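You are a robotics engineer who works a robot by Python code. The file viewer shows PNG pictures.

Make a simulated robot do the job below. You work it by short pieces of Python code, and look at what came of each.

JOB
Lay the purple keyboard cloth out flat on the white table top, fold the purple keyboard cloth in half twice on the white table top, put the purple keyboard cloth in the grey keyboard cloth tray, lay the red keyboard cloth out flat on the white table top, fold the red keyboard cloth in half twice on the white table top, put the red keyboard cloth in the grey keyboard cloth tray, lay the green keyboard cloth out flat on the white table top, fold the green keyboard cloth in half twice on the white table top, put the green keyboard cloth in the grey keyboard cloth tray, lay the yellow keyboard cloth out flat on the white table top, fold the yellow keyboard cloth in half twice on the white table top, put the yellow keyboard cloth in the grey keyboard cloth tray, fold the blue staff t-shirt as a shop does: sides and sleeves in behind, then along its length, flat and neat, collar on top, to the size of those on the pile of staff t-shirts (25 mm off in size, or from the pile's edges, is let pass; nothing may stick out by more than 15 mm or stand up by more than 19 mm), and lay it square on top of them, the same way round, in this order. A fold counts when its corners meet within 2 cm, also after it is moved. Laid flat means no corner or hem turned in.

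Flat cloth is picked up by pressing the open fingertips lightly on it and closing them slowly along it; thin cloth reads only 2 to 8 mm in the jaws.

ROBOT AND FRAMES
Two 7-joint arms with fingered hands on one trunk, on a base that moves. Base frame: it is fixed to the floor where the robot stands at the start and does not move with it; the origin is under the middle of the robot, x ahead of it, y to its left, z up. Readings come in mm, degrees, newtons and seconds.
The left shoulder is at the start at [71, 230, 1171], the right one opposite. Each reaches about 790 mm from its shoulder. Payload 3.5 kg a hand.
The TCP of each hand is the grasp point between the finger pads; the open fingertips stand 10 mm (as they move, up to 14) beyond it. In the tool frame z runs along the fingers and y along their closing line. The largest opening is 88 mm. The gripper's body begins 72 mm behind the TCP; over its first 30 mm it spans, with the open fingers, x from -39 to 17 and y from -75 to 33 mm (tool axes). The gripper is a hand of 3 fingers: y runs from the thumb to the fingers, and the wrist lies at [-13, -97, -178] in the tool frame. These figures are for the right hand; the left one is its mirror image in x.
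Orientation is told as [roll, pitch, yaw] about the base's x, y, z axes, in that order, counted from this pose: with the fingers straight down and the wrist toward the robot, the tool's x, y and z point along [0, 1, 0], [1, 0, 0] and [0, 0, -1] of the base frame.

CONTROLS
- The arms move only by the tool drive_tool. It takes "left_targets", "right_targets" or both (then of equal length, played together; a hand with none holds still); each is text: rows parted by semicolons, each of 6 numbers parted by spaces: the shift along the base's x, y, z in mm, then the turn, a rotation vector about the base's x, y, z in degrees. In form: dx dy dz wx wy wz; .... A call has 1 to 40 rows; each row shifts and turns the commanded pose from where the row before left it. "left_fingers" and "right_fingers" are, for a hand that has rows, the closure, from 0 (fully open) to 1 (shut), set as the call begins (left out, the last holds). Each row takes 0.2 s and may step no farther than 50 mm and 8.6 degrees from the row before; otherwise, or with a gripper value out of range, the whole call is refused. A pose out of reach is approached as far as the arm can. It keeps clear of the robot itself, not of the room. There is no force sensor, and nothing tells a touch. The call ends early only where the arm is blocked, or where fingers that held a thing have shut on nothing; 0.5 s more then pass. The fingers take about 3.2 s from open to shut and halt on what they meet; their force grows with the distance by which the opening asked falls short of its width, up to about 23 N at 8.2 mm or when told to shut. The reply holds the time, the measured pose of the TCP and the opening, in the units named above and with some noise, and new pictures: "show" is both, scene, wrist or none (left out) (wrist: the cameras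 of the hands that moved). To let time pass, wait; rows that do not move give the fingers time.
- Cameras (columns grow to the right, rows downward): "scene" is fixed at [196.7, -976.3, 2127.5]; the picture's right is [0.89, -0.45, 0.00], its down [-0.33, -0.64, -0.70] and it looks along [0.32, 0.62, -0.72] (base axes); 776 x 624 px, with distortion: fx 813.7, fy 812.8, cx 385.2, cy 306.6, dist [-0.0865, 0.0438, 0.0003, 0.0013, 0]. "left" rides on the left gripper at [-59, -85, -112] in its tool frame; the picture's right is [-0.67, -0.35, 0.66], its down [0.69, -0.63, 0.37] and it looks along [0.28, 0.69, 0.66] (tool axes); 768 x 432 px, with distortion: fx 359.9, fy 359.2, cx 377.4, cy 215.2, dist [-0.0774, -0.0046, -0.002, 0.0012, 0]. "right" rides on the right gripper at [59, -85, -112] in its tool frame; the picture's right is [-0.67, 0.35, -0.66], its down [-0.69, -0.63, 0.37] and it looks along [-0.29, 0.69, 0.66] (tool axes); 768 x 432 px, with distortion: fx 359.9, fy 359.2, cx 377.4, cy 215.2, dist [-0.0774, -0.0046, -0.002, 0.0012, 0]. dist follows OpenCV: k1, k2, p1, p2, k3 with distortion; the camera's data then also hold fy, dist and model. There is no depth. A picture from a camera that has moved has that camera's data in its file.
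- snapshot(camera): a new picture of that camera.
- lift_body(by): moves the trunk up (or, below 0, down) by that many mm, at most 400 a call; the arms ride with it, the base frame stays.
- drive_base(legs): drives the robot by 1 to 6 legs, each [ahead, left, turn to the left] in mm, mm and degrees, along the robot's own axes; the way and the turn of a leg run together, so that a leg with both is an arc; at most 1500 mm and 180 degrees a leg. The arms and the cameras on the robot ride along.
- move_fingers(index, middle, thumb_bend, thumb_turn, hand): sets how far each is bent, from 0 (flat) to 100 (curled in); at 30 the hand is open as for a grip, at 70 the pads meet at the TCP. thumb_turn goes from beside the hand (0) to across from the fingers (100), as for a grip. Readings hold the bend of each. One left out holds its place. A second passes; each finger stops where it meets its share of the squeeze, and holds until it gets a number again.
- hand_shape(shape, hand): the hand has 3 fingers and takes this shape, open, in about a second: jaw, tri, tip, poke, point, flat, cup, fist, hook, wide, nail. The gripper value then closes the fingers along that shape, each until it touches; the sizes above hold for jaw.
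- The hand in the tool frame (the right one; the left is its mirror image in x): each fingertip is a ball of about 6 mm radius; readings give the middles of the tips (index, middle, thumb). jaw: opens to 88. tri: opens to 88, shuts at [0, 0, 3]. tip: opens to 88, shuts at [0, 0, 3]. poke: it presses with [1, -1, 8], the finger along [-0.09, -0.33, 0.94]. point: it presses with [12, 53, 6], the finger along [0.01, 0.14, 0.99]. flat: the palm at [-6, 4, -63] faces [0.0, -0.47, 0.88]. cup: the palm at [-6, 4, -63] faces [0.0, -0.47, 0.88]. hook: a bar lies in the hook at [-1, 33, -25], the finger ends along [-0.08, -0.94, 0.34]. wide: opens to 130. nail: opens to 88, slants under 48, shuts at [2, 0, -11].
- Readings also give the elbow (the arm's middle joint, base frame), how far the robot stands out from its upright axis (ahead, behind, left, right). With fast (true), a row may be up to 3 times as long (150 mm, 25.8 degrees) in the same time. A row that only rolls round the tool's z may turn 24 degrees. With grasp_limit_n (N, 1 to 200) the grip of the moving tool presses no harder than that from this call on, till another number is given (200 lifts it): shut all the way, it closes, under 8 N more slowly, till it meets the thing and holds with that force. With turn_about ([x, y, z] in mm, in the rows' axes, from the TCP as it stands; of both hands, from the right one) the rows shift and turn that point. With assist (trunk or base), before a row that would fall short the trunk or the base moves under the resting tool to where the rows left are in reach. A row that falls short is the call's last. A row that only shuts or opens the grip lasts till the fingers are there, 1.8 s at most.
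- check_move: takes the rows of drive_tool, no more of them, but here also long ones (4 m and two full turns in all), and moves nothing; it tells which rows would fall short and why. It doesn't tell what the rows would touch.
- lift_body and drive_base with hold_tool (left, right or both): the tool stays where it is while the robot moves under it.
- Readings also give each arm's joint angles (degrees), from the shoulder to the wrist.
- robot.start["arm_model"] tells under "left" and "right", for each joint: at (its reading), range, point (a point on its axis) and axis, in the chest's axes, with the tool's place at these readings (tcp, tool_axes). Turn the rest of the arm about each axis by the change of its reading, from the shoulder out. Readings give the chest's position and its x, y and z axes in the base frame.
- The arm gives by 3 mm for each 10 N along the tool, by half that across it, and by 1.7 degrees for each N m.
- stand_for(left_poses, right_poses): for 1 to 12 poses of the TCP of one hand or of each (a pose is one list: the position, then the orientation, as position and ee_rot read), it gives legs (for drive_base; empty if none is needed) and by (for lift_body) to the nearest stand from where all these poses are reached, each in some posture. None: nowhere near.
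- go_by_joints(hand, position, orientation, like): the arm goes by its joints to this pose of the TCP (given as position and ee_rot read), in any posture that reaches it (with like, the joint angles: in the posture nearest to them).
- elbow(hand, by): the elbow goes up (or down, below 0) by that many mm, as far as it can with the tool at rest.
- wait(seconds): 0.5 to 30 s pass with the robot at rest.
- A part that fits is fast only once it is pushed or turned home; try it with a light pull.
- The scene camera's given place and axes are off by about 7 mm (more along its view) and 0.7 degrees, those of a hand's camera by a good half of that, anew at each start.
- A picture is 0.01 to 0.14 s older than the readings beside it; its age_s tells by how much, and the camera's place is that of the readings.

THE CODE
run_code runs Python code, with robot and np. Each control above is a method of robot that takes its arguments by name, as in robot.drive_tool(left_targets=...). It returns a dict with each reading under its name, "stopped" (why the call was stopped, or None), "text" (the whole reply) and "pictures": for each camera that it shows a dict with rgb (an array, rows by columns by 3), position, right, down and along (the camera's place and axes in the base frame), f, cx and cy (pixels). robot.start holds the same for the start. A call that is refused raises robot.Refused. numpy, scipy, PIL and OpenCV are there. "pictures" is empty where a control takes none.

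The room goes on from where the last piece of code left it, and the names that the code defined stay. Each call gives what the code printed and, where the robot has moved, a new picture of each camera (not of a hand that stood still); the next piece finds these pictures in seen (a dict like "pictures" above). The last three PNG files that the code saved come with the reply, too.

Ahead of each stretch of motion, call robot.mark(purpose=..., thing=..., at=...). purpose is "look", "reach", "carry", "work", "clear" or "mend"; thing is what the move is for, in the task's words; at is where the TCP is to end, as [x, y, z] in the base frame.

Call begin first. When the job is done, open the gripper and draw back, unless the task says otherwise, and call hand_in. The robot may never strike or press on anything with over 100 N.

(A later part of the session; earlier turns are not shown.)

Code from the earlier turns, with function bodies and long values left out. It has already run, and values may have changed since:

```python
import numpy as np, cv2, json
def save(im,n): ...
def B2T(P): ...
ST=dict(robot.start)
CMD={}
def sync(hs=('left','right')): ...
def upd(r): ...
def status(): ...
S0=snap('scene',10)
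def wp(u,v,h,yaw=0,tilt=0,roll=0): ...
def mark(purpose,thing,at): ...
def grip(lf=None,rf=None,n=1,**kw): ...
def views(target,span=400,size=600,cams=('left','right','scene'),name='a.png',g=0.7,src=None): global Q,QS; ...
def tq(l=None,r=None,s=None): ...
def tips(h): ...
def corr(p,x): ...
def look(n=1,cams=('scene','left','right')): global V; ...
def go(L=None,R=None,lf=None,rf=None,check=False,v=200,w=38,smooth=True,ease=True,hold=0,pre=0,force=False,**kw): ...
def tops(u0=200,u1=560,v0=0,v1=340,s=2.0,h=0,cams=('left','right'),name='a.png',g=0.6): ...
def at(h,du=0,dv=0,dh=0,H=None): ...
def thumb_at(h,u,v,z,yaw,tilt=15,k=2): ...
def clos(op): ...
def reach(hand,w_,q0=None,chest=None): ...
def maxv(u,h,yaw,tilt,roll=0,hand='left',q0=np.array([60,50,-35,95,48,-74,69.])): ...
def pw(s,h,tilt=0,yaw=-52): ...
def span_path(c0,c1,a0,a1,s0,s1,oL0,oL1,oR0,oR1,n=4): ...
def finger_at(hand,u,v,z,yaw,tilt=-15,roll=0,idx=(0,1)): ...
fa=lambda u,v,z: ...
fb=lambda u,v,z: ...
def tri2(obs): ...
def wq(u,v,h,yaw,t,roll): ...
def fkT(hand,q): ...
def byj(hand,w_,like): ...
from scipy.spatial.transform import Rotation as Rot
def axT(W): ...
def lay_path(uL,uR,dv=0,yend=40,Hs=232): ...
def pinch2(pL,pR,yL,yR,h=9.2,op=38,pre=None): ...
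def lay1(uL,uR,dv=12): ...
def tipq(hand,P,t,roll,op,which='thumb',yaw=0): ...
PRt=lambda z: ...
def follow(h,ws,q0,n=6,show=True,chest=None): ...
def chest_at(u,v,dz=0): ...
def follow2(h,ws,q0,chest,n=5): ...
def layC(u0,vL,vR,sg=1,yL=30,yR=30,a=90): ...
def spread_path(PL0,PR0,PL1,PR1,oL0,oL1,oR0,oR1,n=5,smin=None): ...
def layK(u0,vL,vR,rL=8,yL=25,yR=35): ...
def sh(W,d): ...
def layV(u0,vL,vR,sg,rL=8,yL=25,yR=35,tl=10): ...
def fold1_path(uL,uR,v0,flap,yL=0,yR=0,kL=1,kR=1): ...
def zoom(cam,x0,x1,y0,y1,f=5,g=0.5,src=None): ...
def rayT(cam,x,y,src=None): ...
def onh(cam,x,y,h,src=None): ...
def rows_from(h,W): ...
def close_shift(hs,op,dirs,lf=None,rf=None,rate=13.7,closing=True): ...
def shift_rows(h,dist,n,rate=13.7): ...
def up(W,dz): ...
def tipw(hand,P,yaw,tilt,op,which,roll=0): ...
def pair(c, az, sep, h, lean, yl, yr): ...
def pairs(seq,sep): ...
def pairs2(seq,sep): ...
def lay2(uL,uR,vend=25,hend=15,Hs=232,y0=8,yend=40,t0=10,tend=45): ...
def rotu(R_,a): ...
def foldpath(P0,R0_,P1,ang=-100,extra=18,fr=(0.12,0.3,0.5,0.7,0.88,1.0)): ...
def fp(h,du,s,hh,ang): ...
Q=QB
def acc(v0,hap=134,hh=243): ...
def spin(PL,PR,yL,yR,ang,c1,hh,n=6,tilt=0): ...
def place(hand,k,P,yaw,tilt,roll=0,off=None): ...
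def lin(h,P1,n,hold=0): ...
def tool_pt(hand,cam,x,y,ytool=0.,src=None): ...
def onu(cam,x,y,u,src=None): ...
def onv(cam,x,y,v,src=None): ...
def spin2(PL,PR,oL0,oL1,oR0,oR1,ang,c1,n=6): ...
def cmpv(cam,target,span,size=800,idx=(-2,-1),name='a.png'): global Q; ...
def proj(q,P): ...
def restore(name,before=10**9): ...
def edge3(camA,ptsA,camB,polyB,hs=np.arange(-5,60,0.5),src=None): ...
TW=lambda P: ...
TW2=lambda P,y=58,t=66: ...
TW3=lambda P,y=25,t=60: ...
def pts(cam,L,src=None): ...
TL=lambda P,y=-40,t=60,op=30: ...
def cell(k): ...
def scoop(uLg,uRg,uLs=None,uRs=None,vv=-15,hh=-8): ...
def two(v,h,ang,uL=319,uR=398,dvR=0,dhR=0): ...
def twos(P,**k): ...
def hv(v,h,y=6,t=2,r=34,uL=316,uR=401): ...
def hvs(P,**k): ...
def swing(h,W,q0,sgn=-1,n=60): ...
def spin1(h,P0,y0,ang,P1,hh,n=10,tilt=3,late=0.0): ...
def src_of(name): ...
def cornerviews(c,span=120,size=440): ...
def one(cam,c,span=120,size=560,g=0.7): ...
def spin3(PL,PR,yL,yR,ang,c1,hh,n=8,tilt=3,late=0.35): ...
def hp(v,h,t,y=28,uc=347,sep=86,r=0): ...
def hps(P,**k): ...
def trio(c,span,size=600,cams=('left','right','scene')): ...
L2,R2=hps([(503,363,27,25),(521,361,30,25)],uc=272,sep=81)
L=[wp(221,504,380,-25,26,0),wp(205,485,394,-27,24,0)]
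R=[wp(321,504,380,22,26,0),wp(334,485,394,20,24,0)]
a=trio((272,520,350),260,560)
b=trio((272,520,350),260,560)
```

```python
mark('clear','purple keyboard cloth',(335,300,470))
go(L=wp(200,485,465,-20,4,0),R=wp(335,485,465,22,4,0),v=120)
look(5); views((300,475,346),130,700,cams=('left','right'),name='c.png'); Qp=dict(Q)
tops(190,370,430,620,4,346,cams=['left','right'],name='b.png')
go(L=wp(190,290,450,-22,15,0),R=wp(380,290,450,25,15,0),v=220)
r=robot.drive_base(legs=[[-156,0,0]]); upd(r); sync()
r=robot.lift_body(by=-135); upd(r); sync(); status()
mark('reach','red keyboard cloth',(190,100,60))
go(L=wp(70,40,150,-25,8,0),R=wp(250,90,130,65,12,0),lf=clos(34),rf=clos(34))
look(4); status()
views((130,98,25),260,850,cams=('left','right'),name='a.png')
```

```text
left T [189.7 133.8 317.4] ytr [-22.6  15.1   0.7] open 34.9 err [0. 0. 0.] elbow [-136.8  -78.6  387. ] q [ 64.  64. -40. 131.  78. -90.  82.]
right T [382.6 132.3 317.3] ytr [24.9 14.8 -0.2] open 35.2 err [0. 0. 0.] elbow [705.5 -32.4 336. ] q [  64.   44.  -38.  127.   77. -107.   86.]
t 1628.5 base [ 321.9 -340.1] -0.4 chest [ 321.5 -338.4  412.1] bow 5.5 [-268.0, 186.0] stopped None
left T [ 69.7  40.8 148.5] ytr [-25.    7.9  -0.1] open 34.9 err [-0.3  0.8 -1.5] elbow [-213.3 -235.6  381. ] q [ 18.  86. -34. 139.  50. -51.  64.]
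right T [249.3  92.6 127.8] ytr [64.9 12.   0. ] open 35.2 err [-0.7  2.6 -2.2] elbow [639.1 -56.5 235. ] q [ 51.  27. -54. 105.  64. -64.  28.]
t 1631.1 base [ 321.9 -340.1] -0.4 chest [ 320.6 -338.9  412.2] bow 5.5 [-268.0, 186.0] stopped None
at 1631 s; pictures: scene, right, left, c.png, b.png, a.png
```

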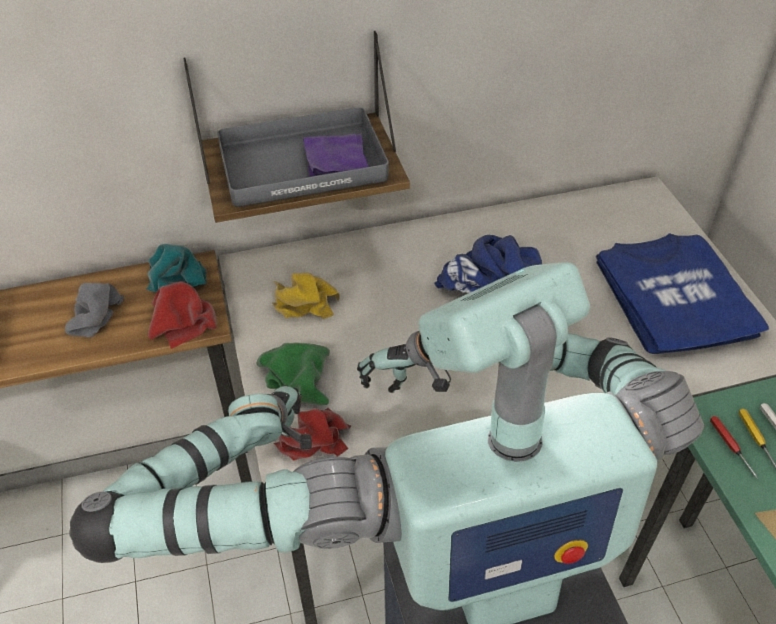

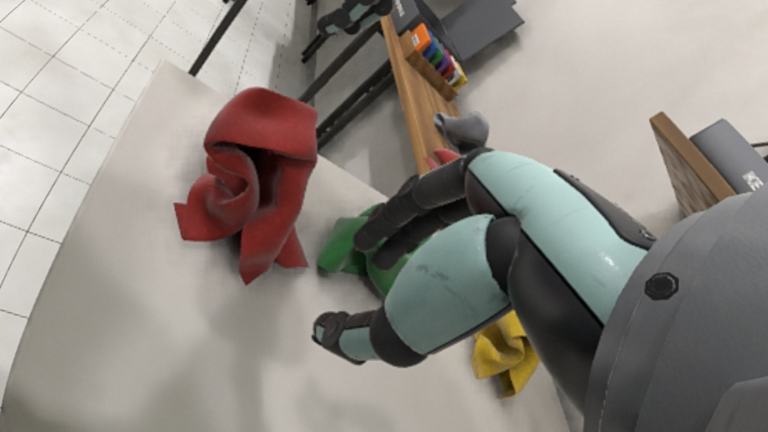

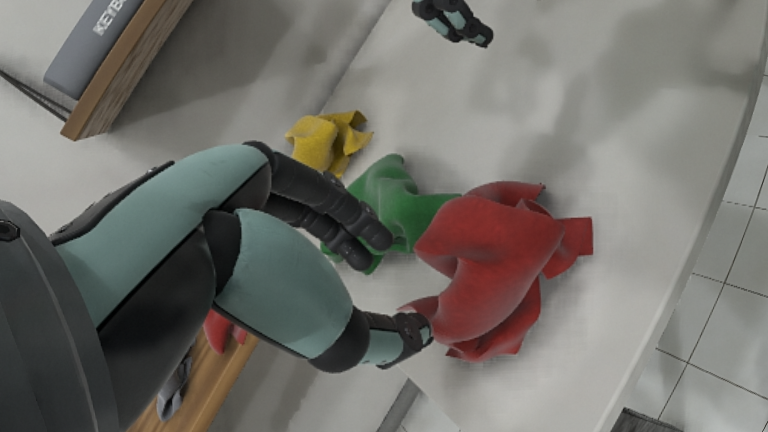

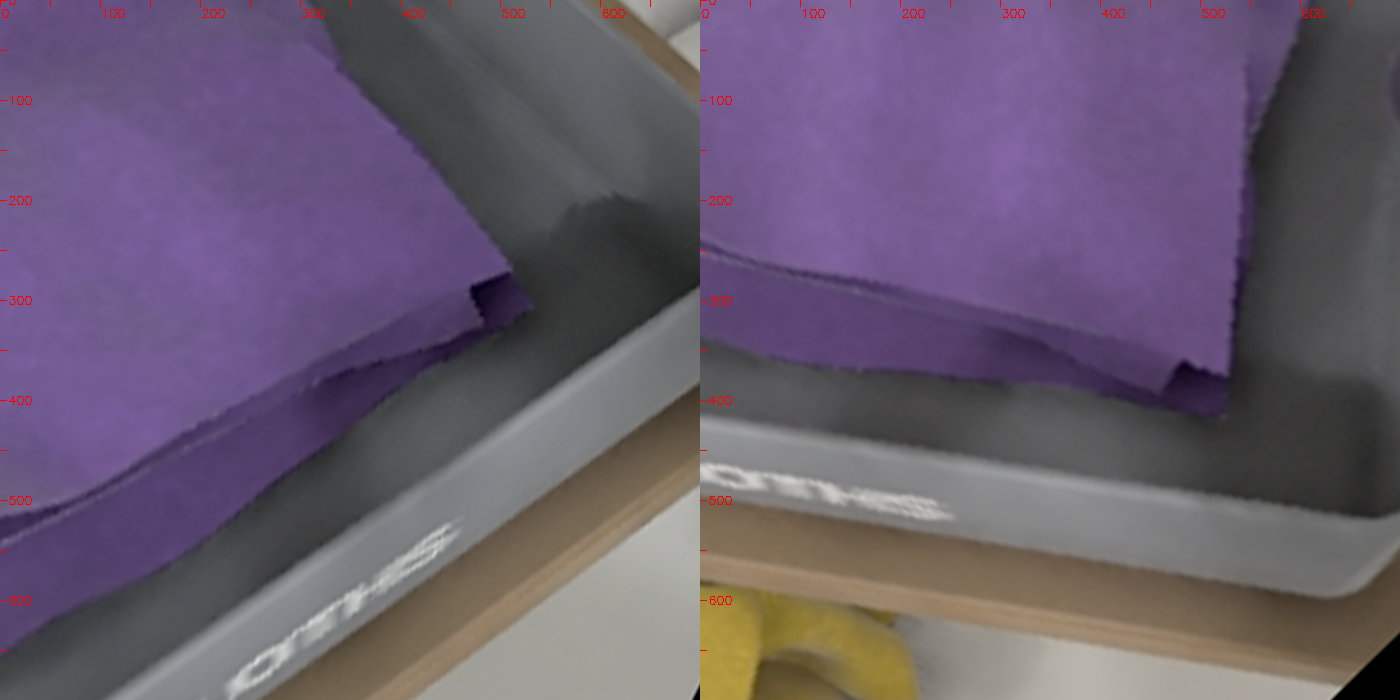

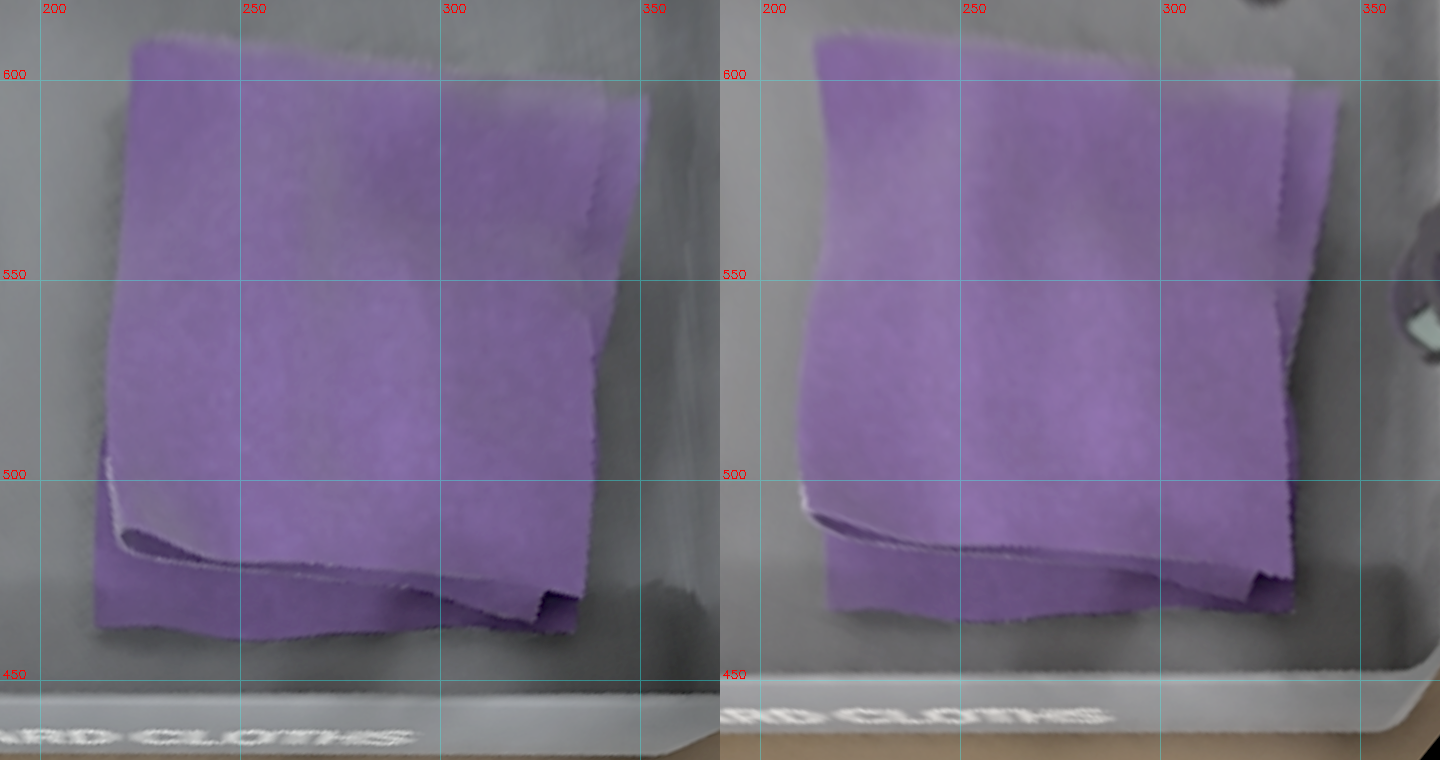

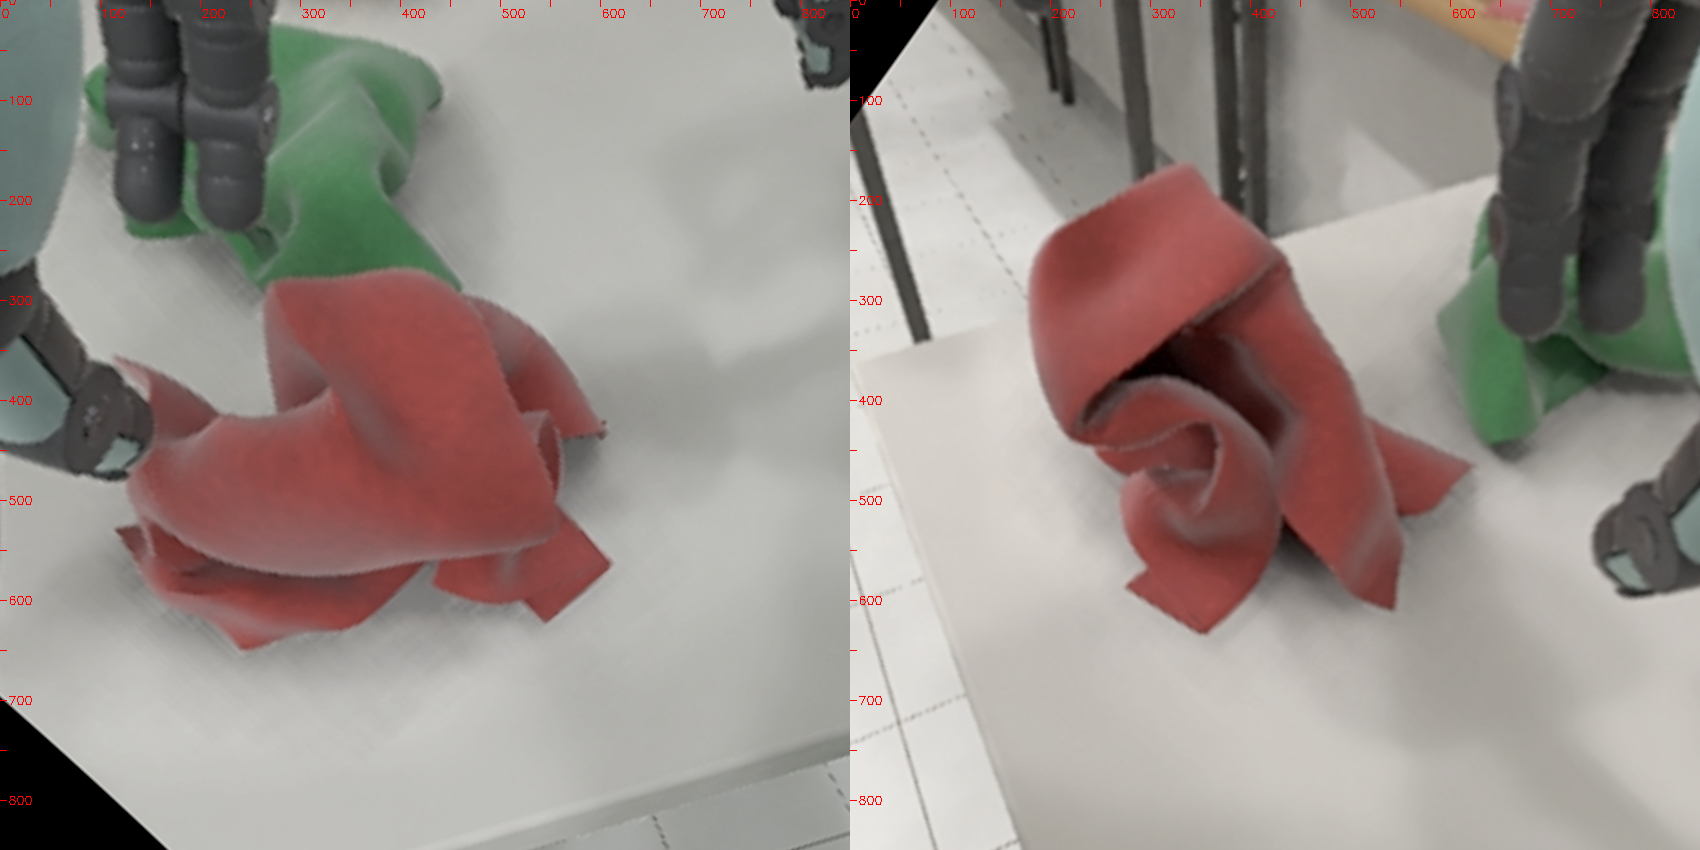

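```python
print('A',tq(l=(545,622),r=(276,586)),'B',tq(l=(611,565),r=(355,632)),'C',tq(l=(605,432),r=(543,608)))
pts('right',[(622,466,2)]); pts('left',[(114,357,2),(114,357,20),(114,357,40),(116,530,2),(242,650,2)])
Qr=dict(Q)
print(type(S0), S0.keys() if isinstance(S0,dict) else None)
S0p=S0['scene'] if 'scene' in S0 else S0
views((120,98,25),220,850,cams=('scene',),name='b.png',src={'scene':S0p}); Qs=dict(Q)
views((70,110,20),150,850,cams=('left','scene'),name='c.png')
```

```text
A (array([148.6,  37.8,   2.2]), [1.5, 1.5]) B (array([174.2,  50.5,   2.5]), [1.8, 1.8]) C (array([192.4,  99.8,   2.1]), [2.4, 2.4])
(622, 466, 2) [156.1 157.    2. ]
(114, 357, 2) [ 36.  175.8   2. ]
(114, 357, 20) [ 39.3 157.4  20. ]
(114, 357, 40) [ 42.9 136.9  40. ]
(116, 530, 2) [ 31.7 101.1   2. ]
(242, 650, 2) [63.3 50.8  2. ]
<class 'dict'> dict_keys(['position', 'right', 'down', 'along', 'f', 'cx', 'cy', 'fy', 'dist', 'model', 'age_s', 'rgb'])
at 1631 s; pictures: b.png, c.png
```

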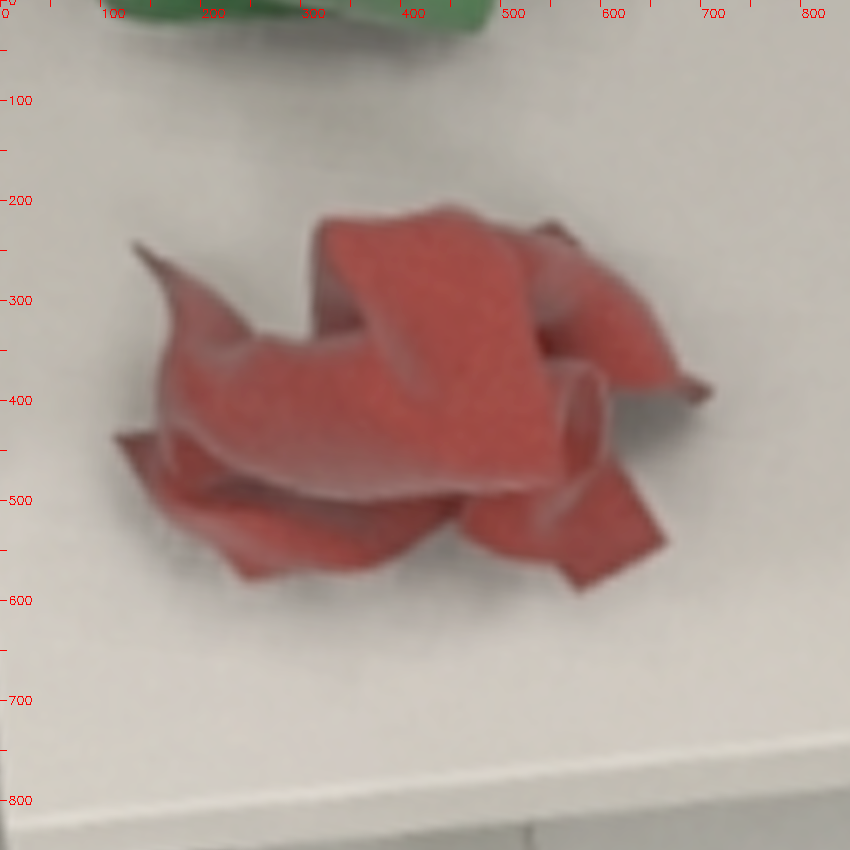

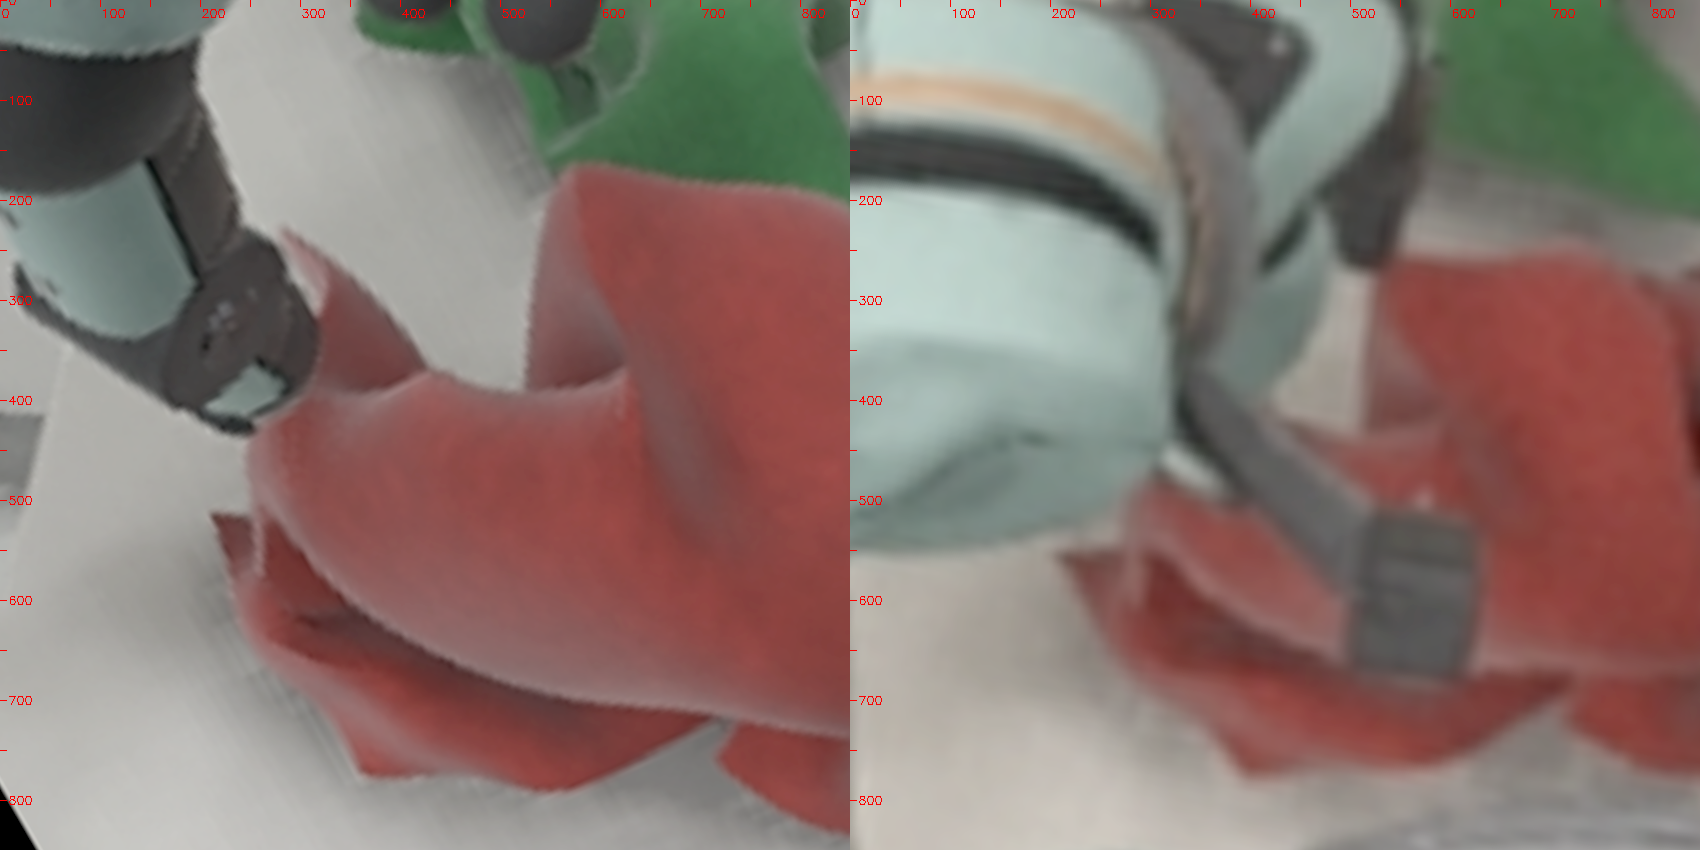

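```python
mark('reach','red keyboard cloth',(181,102,11))
G=wp(181,102,12,-8,2,20)
go(R=[wp(205,100,70,20,5,15),up(G,22),G],L=[wp(70,20,190,-32,14,0),wp(75,5,200,-36,18,0),wp(80,0,205,-38,20,0)],rf=clos(38),v=140,hold=1)
look(1); a=trio((181,102,12),150,560)
grip(rf=1.0)
go(R=up(G,40),v=80); look(1); b=trio((175,102,35),150,560)
save(np.vstack([a,b]),'b.png')
mark('carry','red keyboard cloth',(370,120,425))
go(R=[wp(185,102,160,0,4,20),wp(240,108,330,12,8,18),wp(370,120,425,25,12,15)],L=[wp(90,-10,215,-42,22,0),wp(130,-20,235,-48,26,0),wp(200,-20,250,-55,30,0)],v=200)
robot.wait(seconds=2.0); look(3); status()
views((365,120,245),470,850,cams=('left','scene'),name='a.png')
```

```text
13 rows: left hand would fall short: row 12 (row 12: joint 4 at its end (1 is at the shoulder); short by 6.0 mm and 1.0 degrees; another posture of the arm reaches the last pose; with assist the robot looks for a place from which the rows are in reach)
Traceback (most recent call last):
  File "code556", line 3, in <module>
    go(R=[wp(205,100,70,20,5,15),up(G,22),G],L=[wp(70,20,190,-32,14,0),wp(75,5,200,-36,18,0),wp(80,0,205,-38,20,0)],rf=clos(38),v=140,hold=1)
    ~~^^^^^^^^^^^^^^^^^^^^^^^^^^^^^^^^^^^^^^^^^^^^^^^^^^^^^^^^^^^^^^^^^^^^^^^^^^^^^^^^^^^^^^^^^^^^^^^^^^^^^^^^^^^^^^^^^^^^^^^^^^^^^^^^^^^^^^^
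  File "code37", line 11, in go
    if not ok and not force: raise RuntimeError('not in reach')
                             ^^^^^^^^^^^^^^^^^^^^^^^^^^^^^^^^^^
RuntimeError: not in reach
at 1631 s; pictures: scene
```

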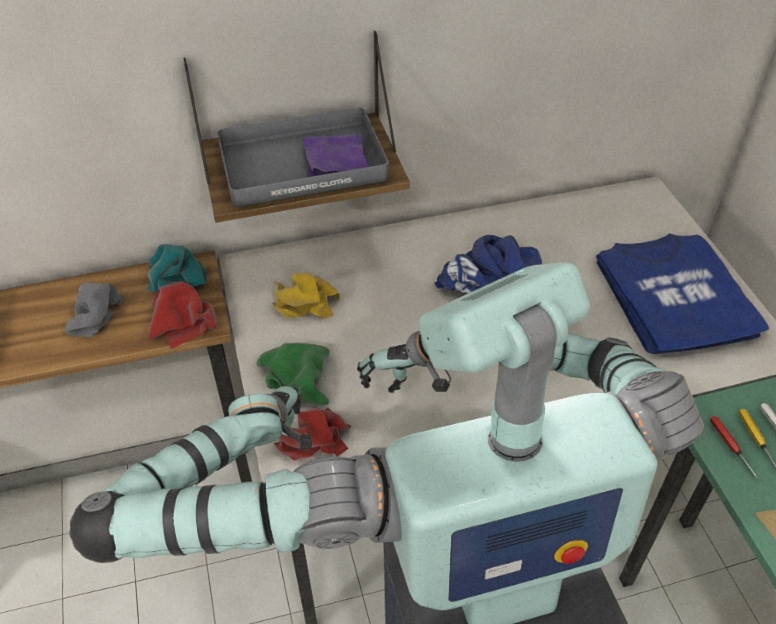

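```python
def swd(h,W):
    sx=-1 if h=='left' else 1
    wr=W[0]+W[1]@np.array([-13*sx,-97,-178.])
    b=B2T(np.array(ST['chest_position'])) if 'chest_position' in ST else None
    return B2T(wr)
mark('reach','red keyboard cloth',(181,102,11))
G=wp(181,102,12,-8,2,20)
go(R=[wp(205,100,70,20,5,15),up(G,22),G],L=[wp(45,45,165,-32,12,0),wp(25,45,178,-40,16,0),wp(15,45,185,-45,18,0)],rf=clos(38),v=140,hold=1)
look(1); a=trio((181,102,12),150,560)
grip(rf=1.0)
go(R=up(G,40),v=80); look(1); b=trio((175,102,35),150,560)
save(np.vstack([a,b]),'b.png')
mark('carry','red keyboard cloth',(370,120,425))
go(R=[wp(190,102,150,0,4,20),wp(255,108,320,12,8,18),wp(370,120,425,25,12,15)],L=[wp(25,45,195,-47,20,0),wp(80,40,225,-52,26,0),wp(190,30,250,-60,30,0)],v=200)
robot.wait(seconds=2.0); look(3); status()
views((365,120,245),470,850,cams=('left','scene'),name='a.png')
print([k for k in ST.keys()])
```

```text
left T [189.7  31.6 248.2] ytr [-60.   29.9  -0.2] open 34.9 err [-0.3  1.6 -1.8] elbow [-194.1 -215.2  316. ] q [ 19.  71. -20. 139.  86. -38.   8.]
right T [369.5 122.3 423.1] ytr [24.8 11.9 15.1] open 0.0 err [-0.5  2.3 -1.9] elbow [674.2  -9.3 363. ] q [  72.   38.  -20.  118.  101. -116.   89.]
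t 1643.0 base [ 321.9 -340.1] -0.4 chest [ 321.1 -338.7  412.5] bow 5.5 [-268.0, 186.0] stopped None
['stopped', 'text', 'time', 'left_position', 'left_ee_rot', 'left_opening', 'left_shape', 'left_bend', 'left_fingertips', 'left_joint angles', 'left_elbow', 'right_position', 'right_ee_rot', 'right_opening', 'right_shape', 'right_bend', 'right_fingertips', 'right_joint angles', 'right_elbow', 'trunk travel left (down, up)', 'robot x, y, heading', 'stands out', 'chest position', 'chest axes', 'pictures', 'arm_model', "left joints allow a turn about the tool's z of", "right joints allow a turn about the tool's z of", 'left hand out of reach, approached as far as the arm can', 'stopped in row 6 (right hand)', 'stopped in row 4 (left hand)']
at 1646 s; pictures: scene, right, left, b.png, a.png
```

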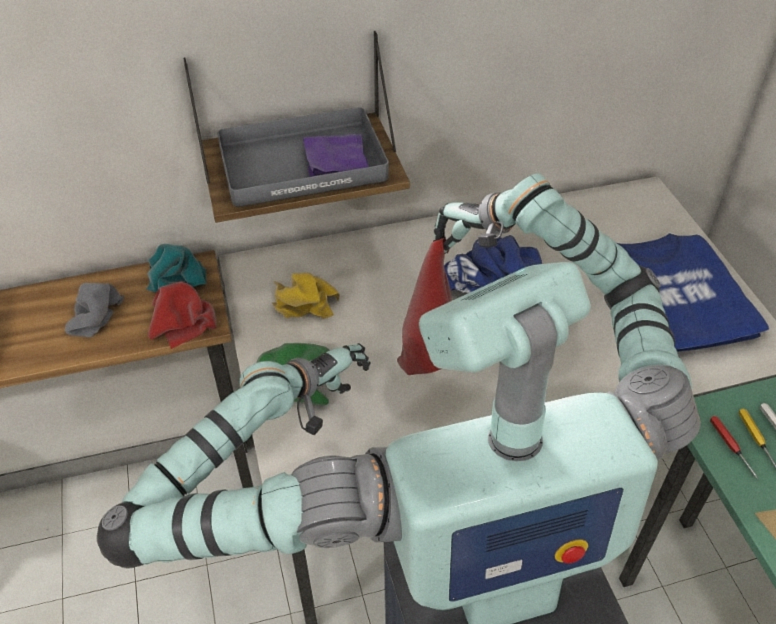

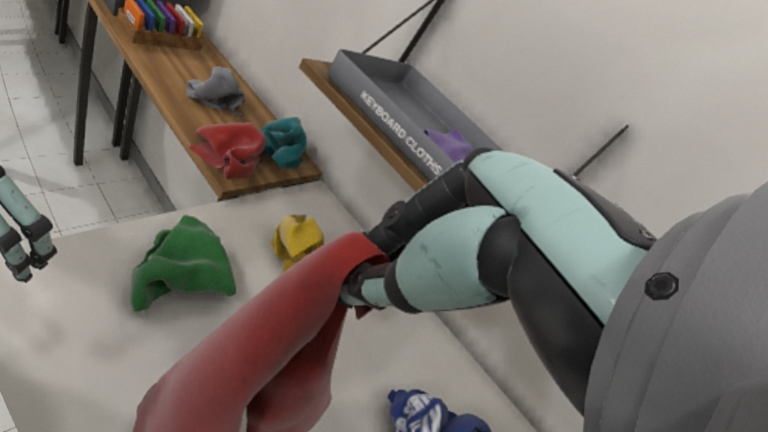

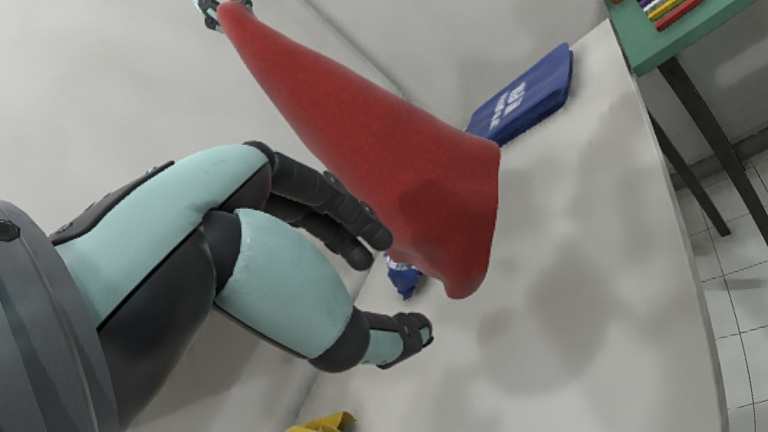

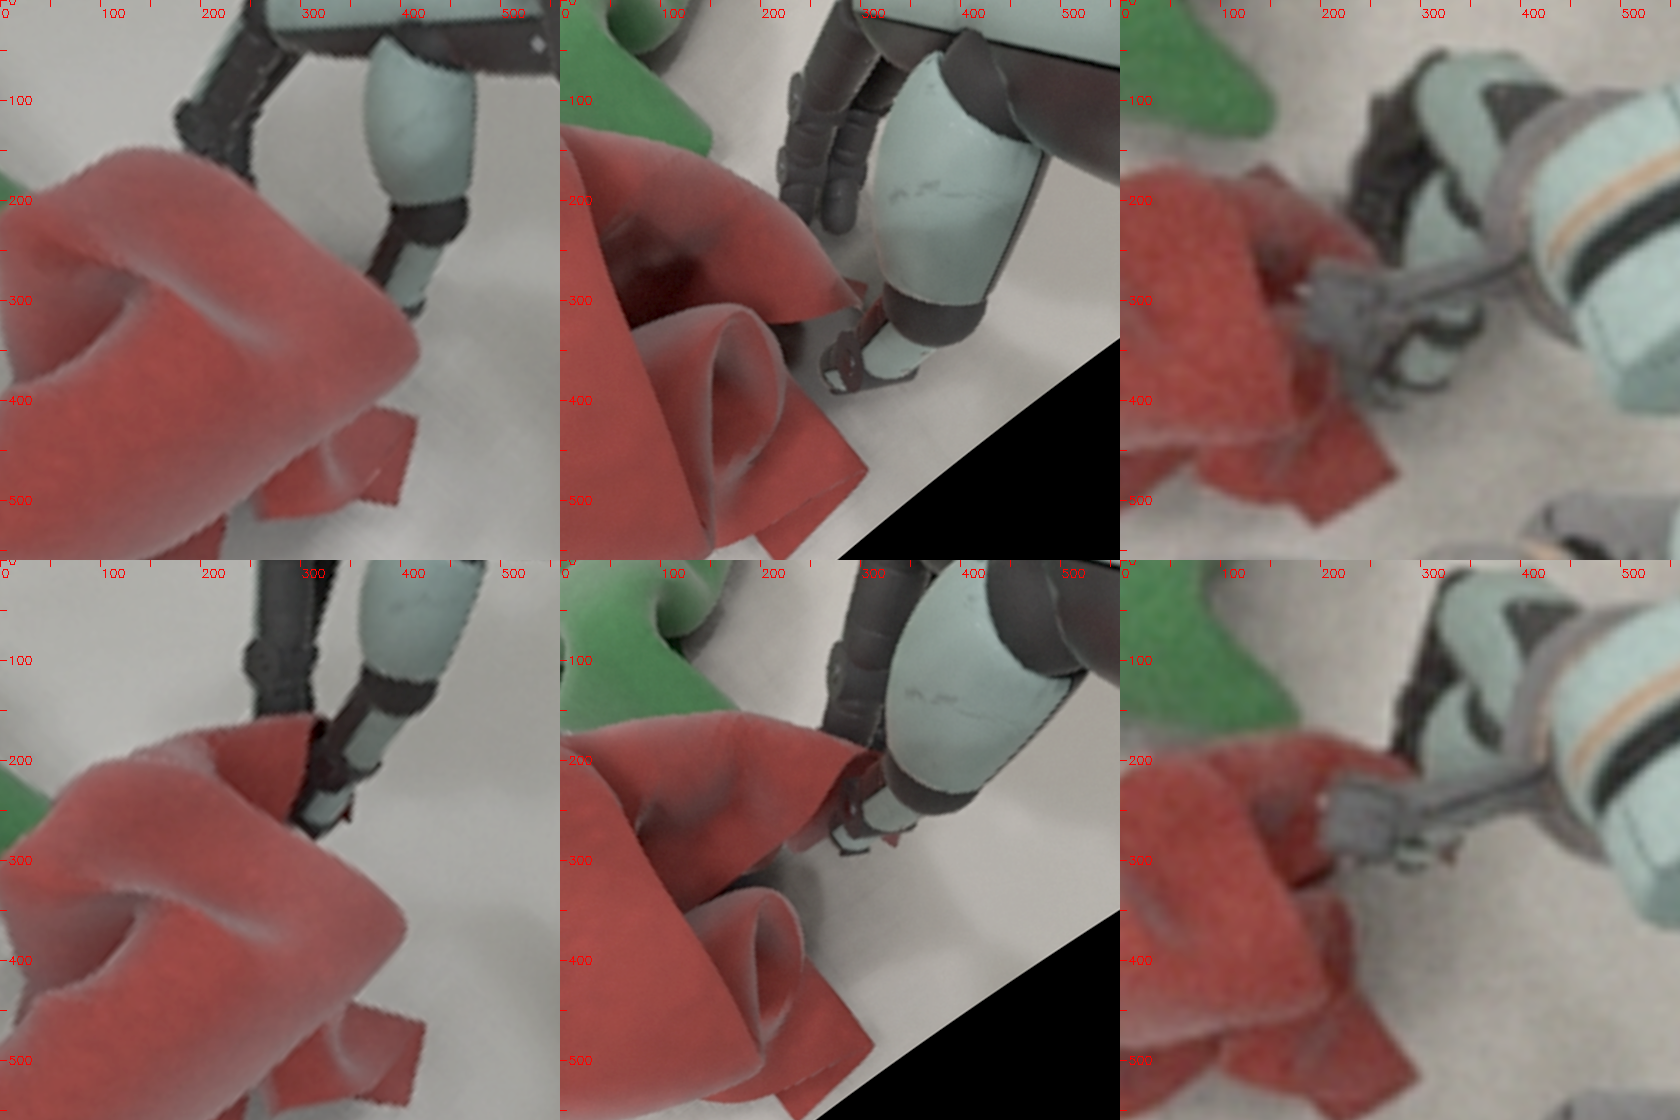

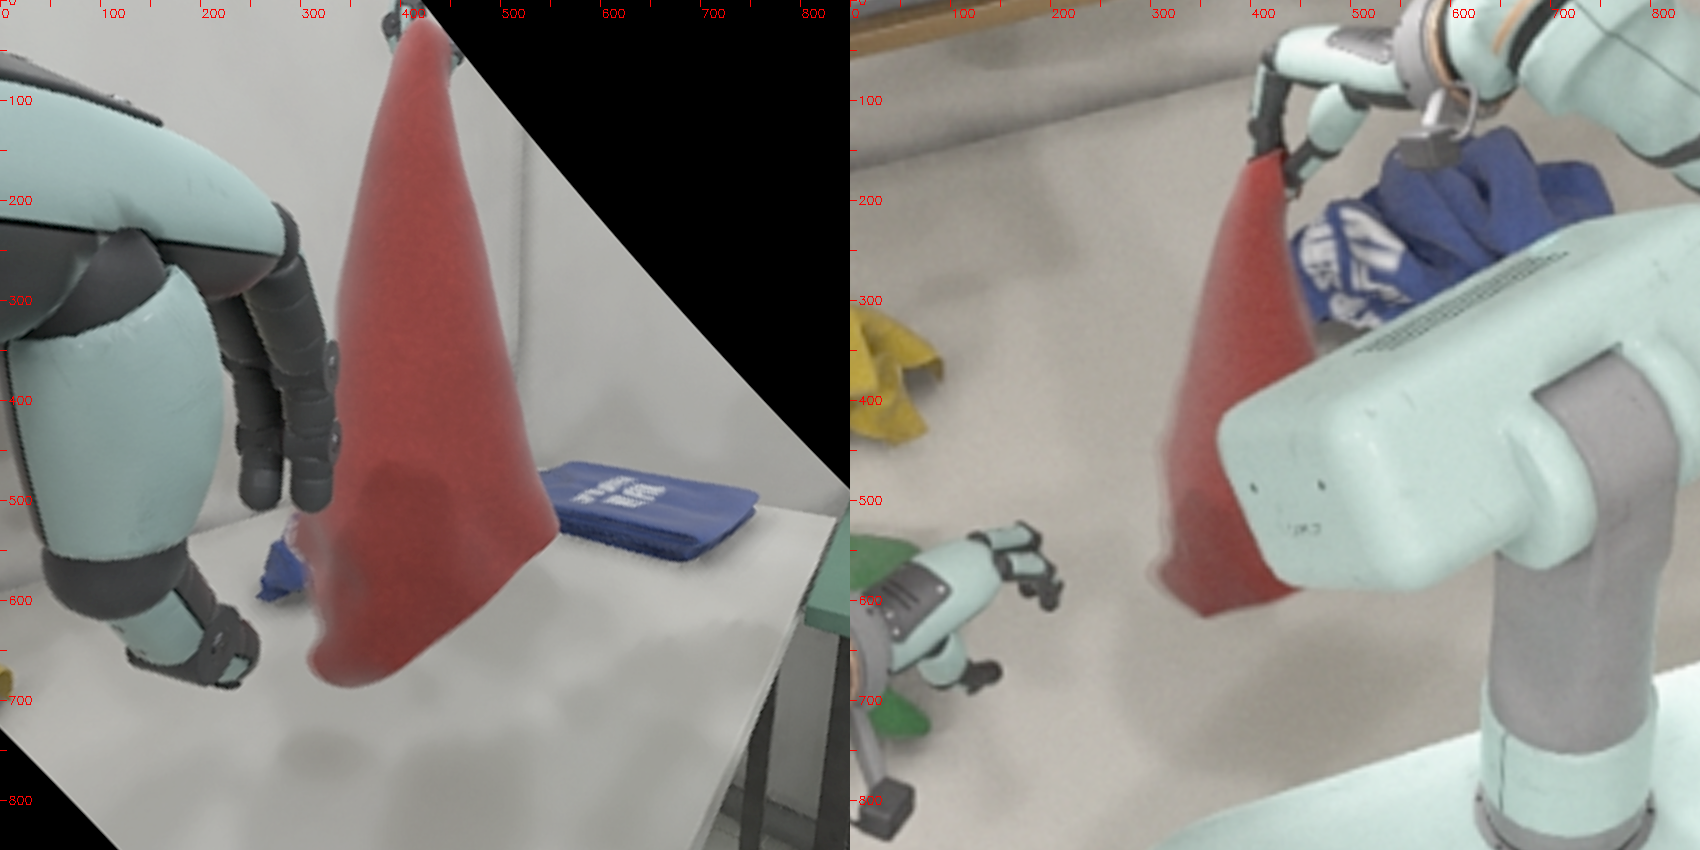

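```python
mark('carry','red keyboard cloth',(380,80,425))
Rw=[wp(375,105,425,65,8,10),wp(385,90,425,105,5,5),wp(390,80,425,145,3,0)]
if go(R=Rw,L=wp(200,-10,235,-60,35,0),check=True):
    go(R=Rw,L=[wp(194,15,245,-60,32,0),wp(197,0,240,-60,34,0),wp(200,-10,235,-60,35,0)],w=42)
robot.wait(seconds=2.0); look(3); status()
views((390,80,235),450,850,cams=('left','scene'),name='a.png'); Qa=dict(Q)
save(one('right',(390,80,200),300,700),'b.png')
```

```text
Traceback (most recent call last):
  File "code558", line 3, in <module>
    if go(R=Rw,L=wp(200,-10,235,-60,35,0),check=True):
       ~~^^^^^^^^^^^^^^^^^^^^^^^^^^^^^^^^^^^^^^^^^^^^
  File "code37", line 6, in go
    rows=mkrows(W,v,w,smooth,ease,hold,pre)
  File "code7", line 21, in mkrows
    P=PchipInterpolator(s,Ps[h])(ss) if smooth and n>1 else np.stack([np.interp(ss,s,Ps[h][:,k]) for k in range(3)],1)
                                                                      ~~~~~~~~~^^^^^^^^^^^^^^^^^
ValueError: fp and xp are not of the same length.
at 1646 s; pictures: none, as the robot has not moved
```

```python
from scipy.spatial.transform import Slerp
if 'go_old' not in globals(): go_old=go
def resamp(h,W,n):
    W=[CMD[h]]+W; m=len(W)-1
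    sl=Slerp(np.arange(m+1),Rot.from_matrix([w[1] for w in W])); P=np.array([w[0] for w in W]); o=[]
    for k in range(1,n+1):
        t=k*m/n; o.append((np.array([np.interp(t,np.arange(m+1),P[:,i]) for i in range(3)]),sl(min(t,m)).as_matrix()))
    return o
def go(L=None,R=None,**k):
    if L is not None and not isinstance(L,list): L=[L]
    if R is not None and not isinstance(R,list): R=[R]
    if L is not None and R is not None and len(L)!=len(R):
        if len(L)<len(R): L=resamp('left',L,len(R))
        else: R=resamp('right',R,len(L))
    return go_old(L=L,R=R,**k)
mark('carry','red keyboard cloth',(390,80,425))
Rw=[wp(375,105,425,65,8,10),wp(385,90,425,105,5,5),wp(390,80,425,145,3,0)]
go(R=Rw,L=wp(200,-10,235,-60,35,0),w=42)
robot.wait(seconds=2.0); look(3); status()
views((390,80,235),450,850,cams=('left','scene'),name='a.png'); Qa=dict(Q)
save(one('right',(390,80,200),300,700),'b.png')
```

```text
16 rows: left hand would fall short: row 15 (row 15: joint 4 at its end (1 is at the shoulder); short by 4.0 mm and 0.0 degrees; another posture of the arm reaches the last pose; with assist the robot looks for a place from which the rows are in reach)
right hand would fall short: row 13, 14, 15, 16 (row 13: joint 5 at its end (1 is at the shoulder); short by 3.0 mm and 8.0 degrees; another posture of the arm reaches the last pose; with assist the robot looks for a place from which the rows are in reach)
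Traceback (most recent call last):
  File "code559", line 18, in <module>
    go(R=Rw,L=wp(200,-10,235,-60,35,0),w=42)
    ~~^^^^^^^^^^^^^^^^^^^^^^^^^^^^^^^^^^^^^^
  File "code559", line 15, in go
    return go_old(L=L,R=R,**k)
  File "code37", line 11, in go
    if not ok and not force: raise RuntimeError('not in reach')
                             ^^^^^^^^^^^^^^^^^^^^^^^^^^^^^^^^^^
RuntimeError: not in reach
at 1647 s; pictures: scene
```

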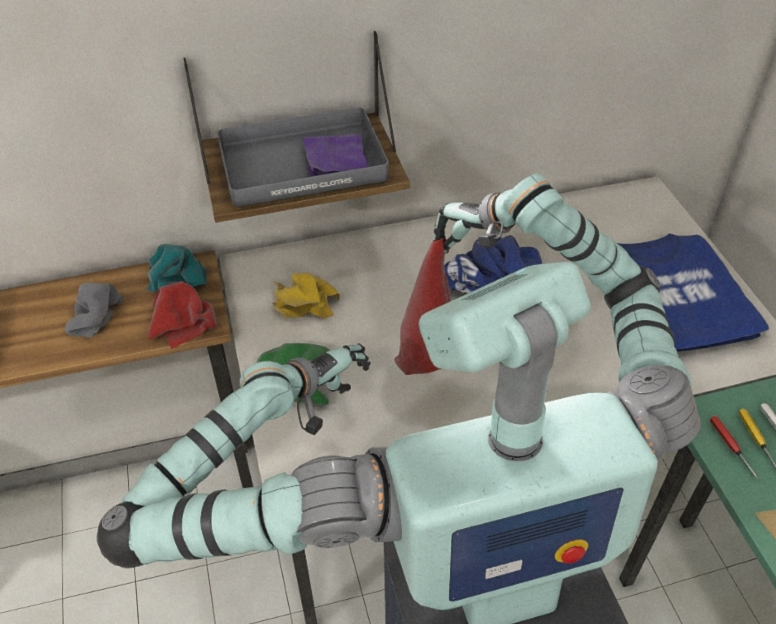

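```python
import io,contextlib
def okm(L=None,R=None,**k):
    with contextlib.redirect_stdout(io.StringIO()):
        try: return go(L=L,R=R,check=True,**k)
        except Exception as e: return False
def pick(h,cands,**k):
    for i,c in enumerate(cands):
        if okm(**{h:c},**k):
            if i: print('fallback',h,i)
            return c
    go(**{h:cands[0]},check=True); raise RuntimeError('no candidate '+h)
Rw=pick('R',[[wp(355,150,425,-10,t,r),wp(340,v,425,y,t,r)] for y in(-60,-48,-35,-20) for v,t,r in((185,10,10),(160,25,0),(170,20,25))])
Lw=pick('L',[wp(225,v,h,-32,35,0) for v,h in((60,175),(80,165),(100,160))])
go(R=Rw,L=Lw,w=42)
robot.wait(seconds=2.0); look(3); status()
c=B2T(CMD['right'][0])-[0,0,190]
views(c,450,850,cams=('left','scene'),name='a.png'); Qa=dict(Q)
save(one('right',c,300,700),'b.png')
```

```text
left T [224.8  62.1 172.7] ytr [-31.9  35.1  -0.1] open 34.9 err [-0.2  2.1 -2.3] elbow [ -66.5 -273.4  148. ] q [  4.  32. -25. 139.  27. -58.  34.]
right T [339.5 187.8 423.1] ytr [-60.   10.   10.1] open 0.0 err [-0.5  2.8 -1.9] elbow [504.7 -48.8 623. ] q [ 135.   25. -104.   77.  136. -123.  173.]
t 1651.5 base [ 321.9 -340.1] -0.4 chest [ 321.  -339.   413.2] bow 5.4 [-268.0, 186.0] stopped None
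at 1655 s; pictures: scene, right, left, a.png, b.png
```

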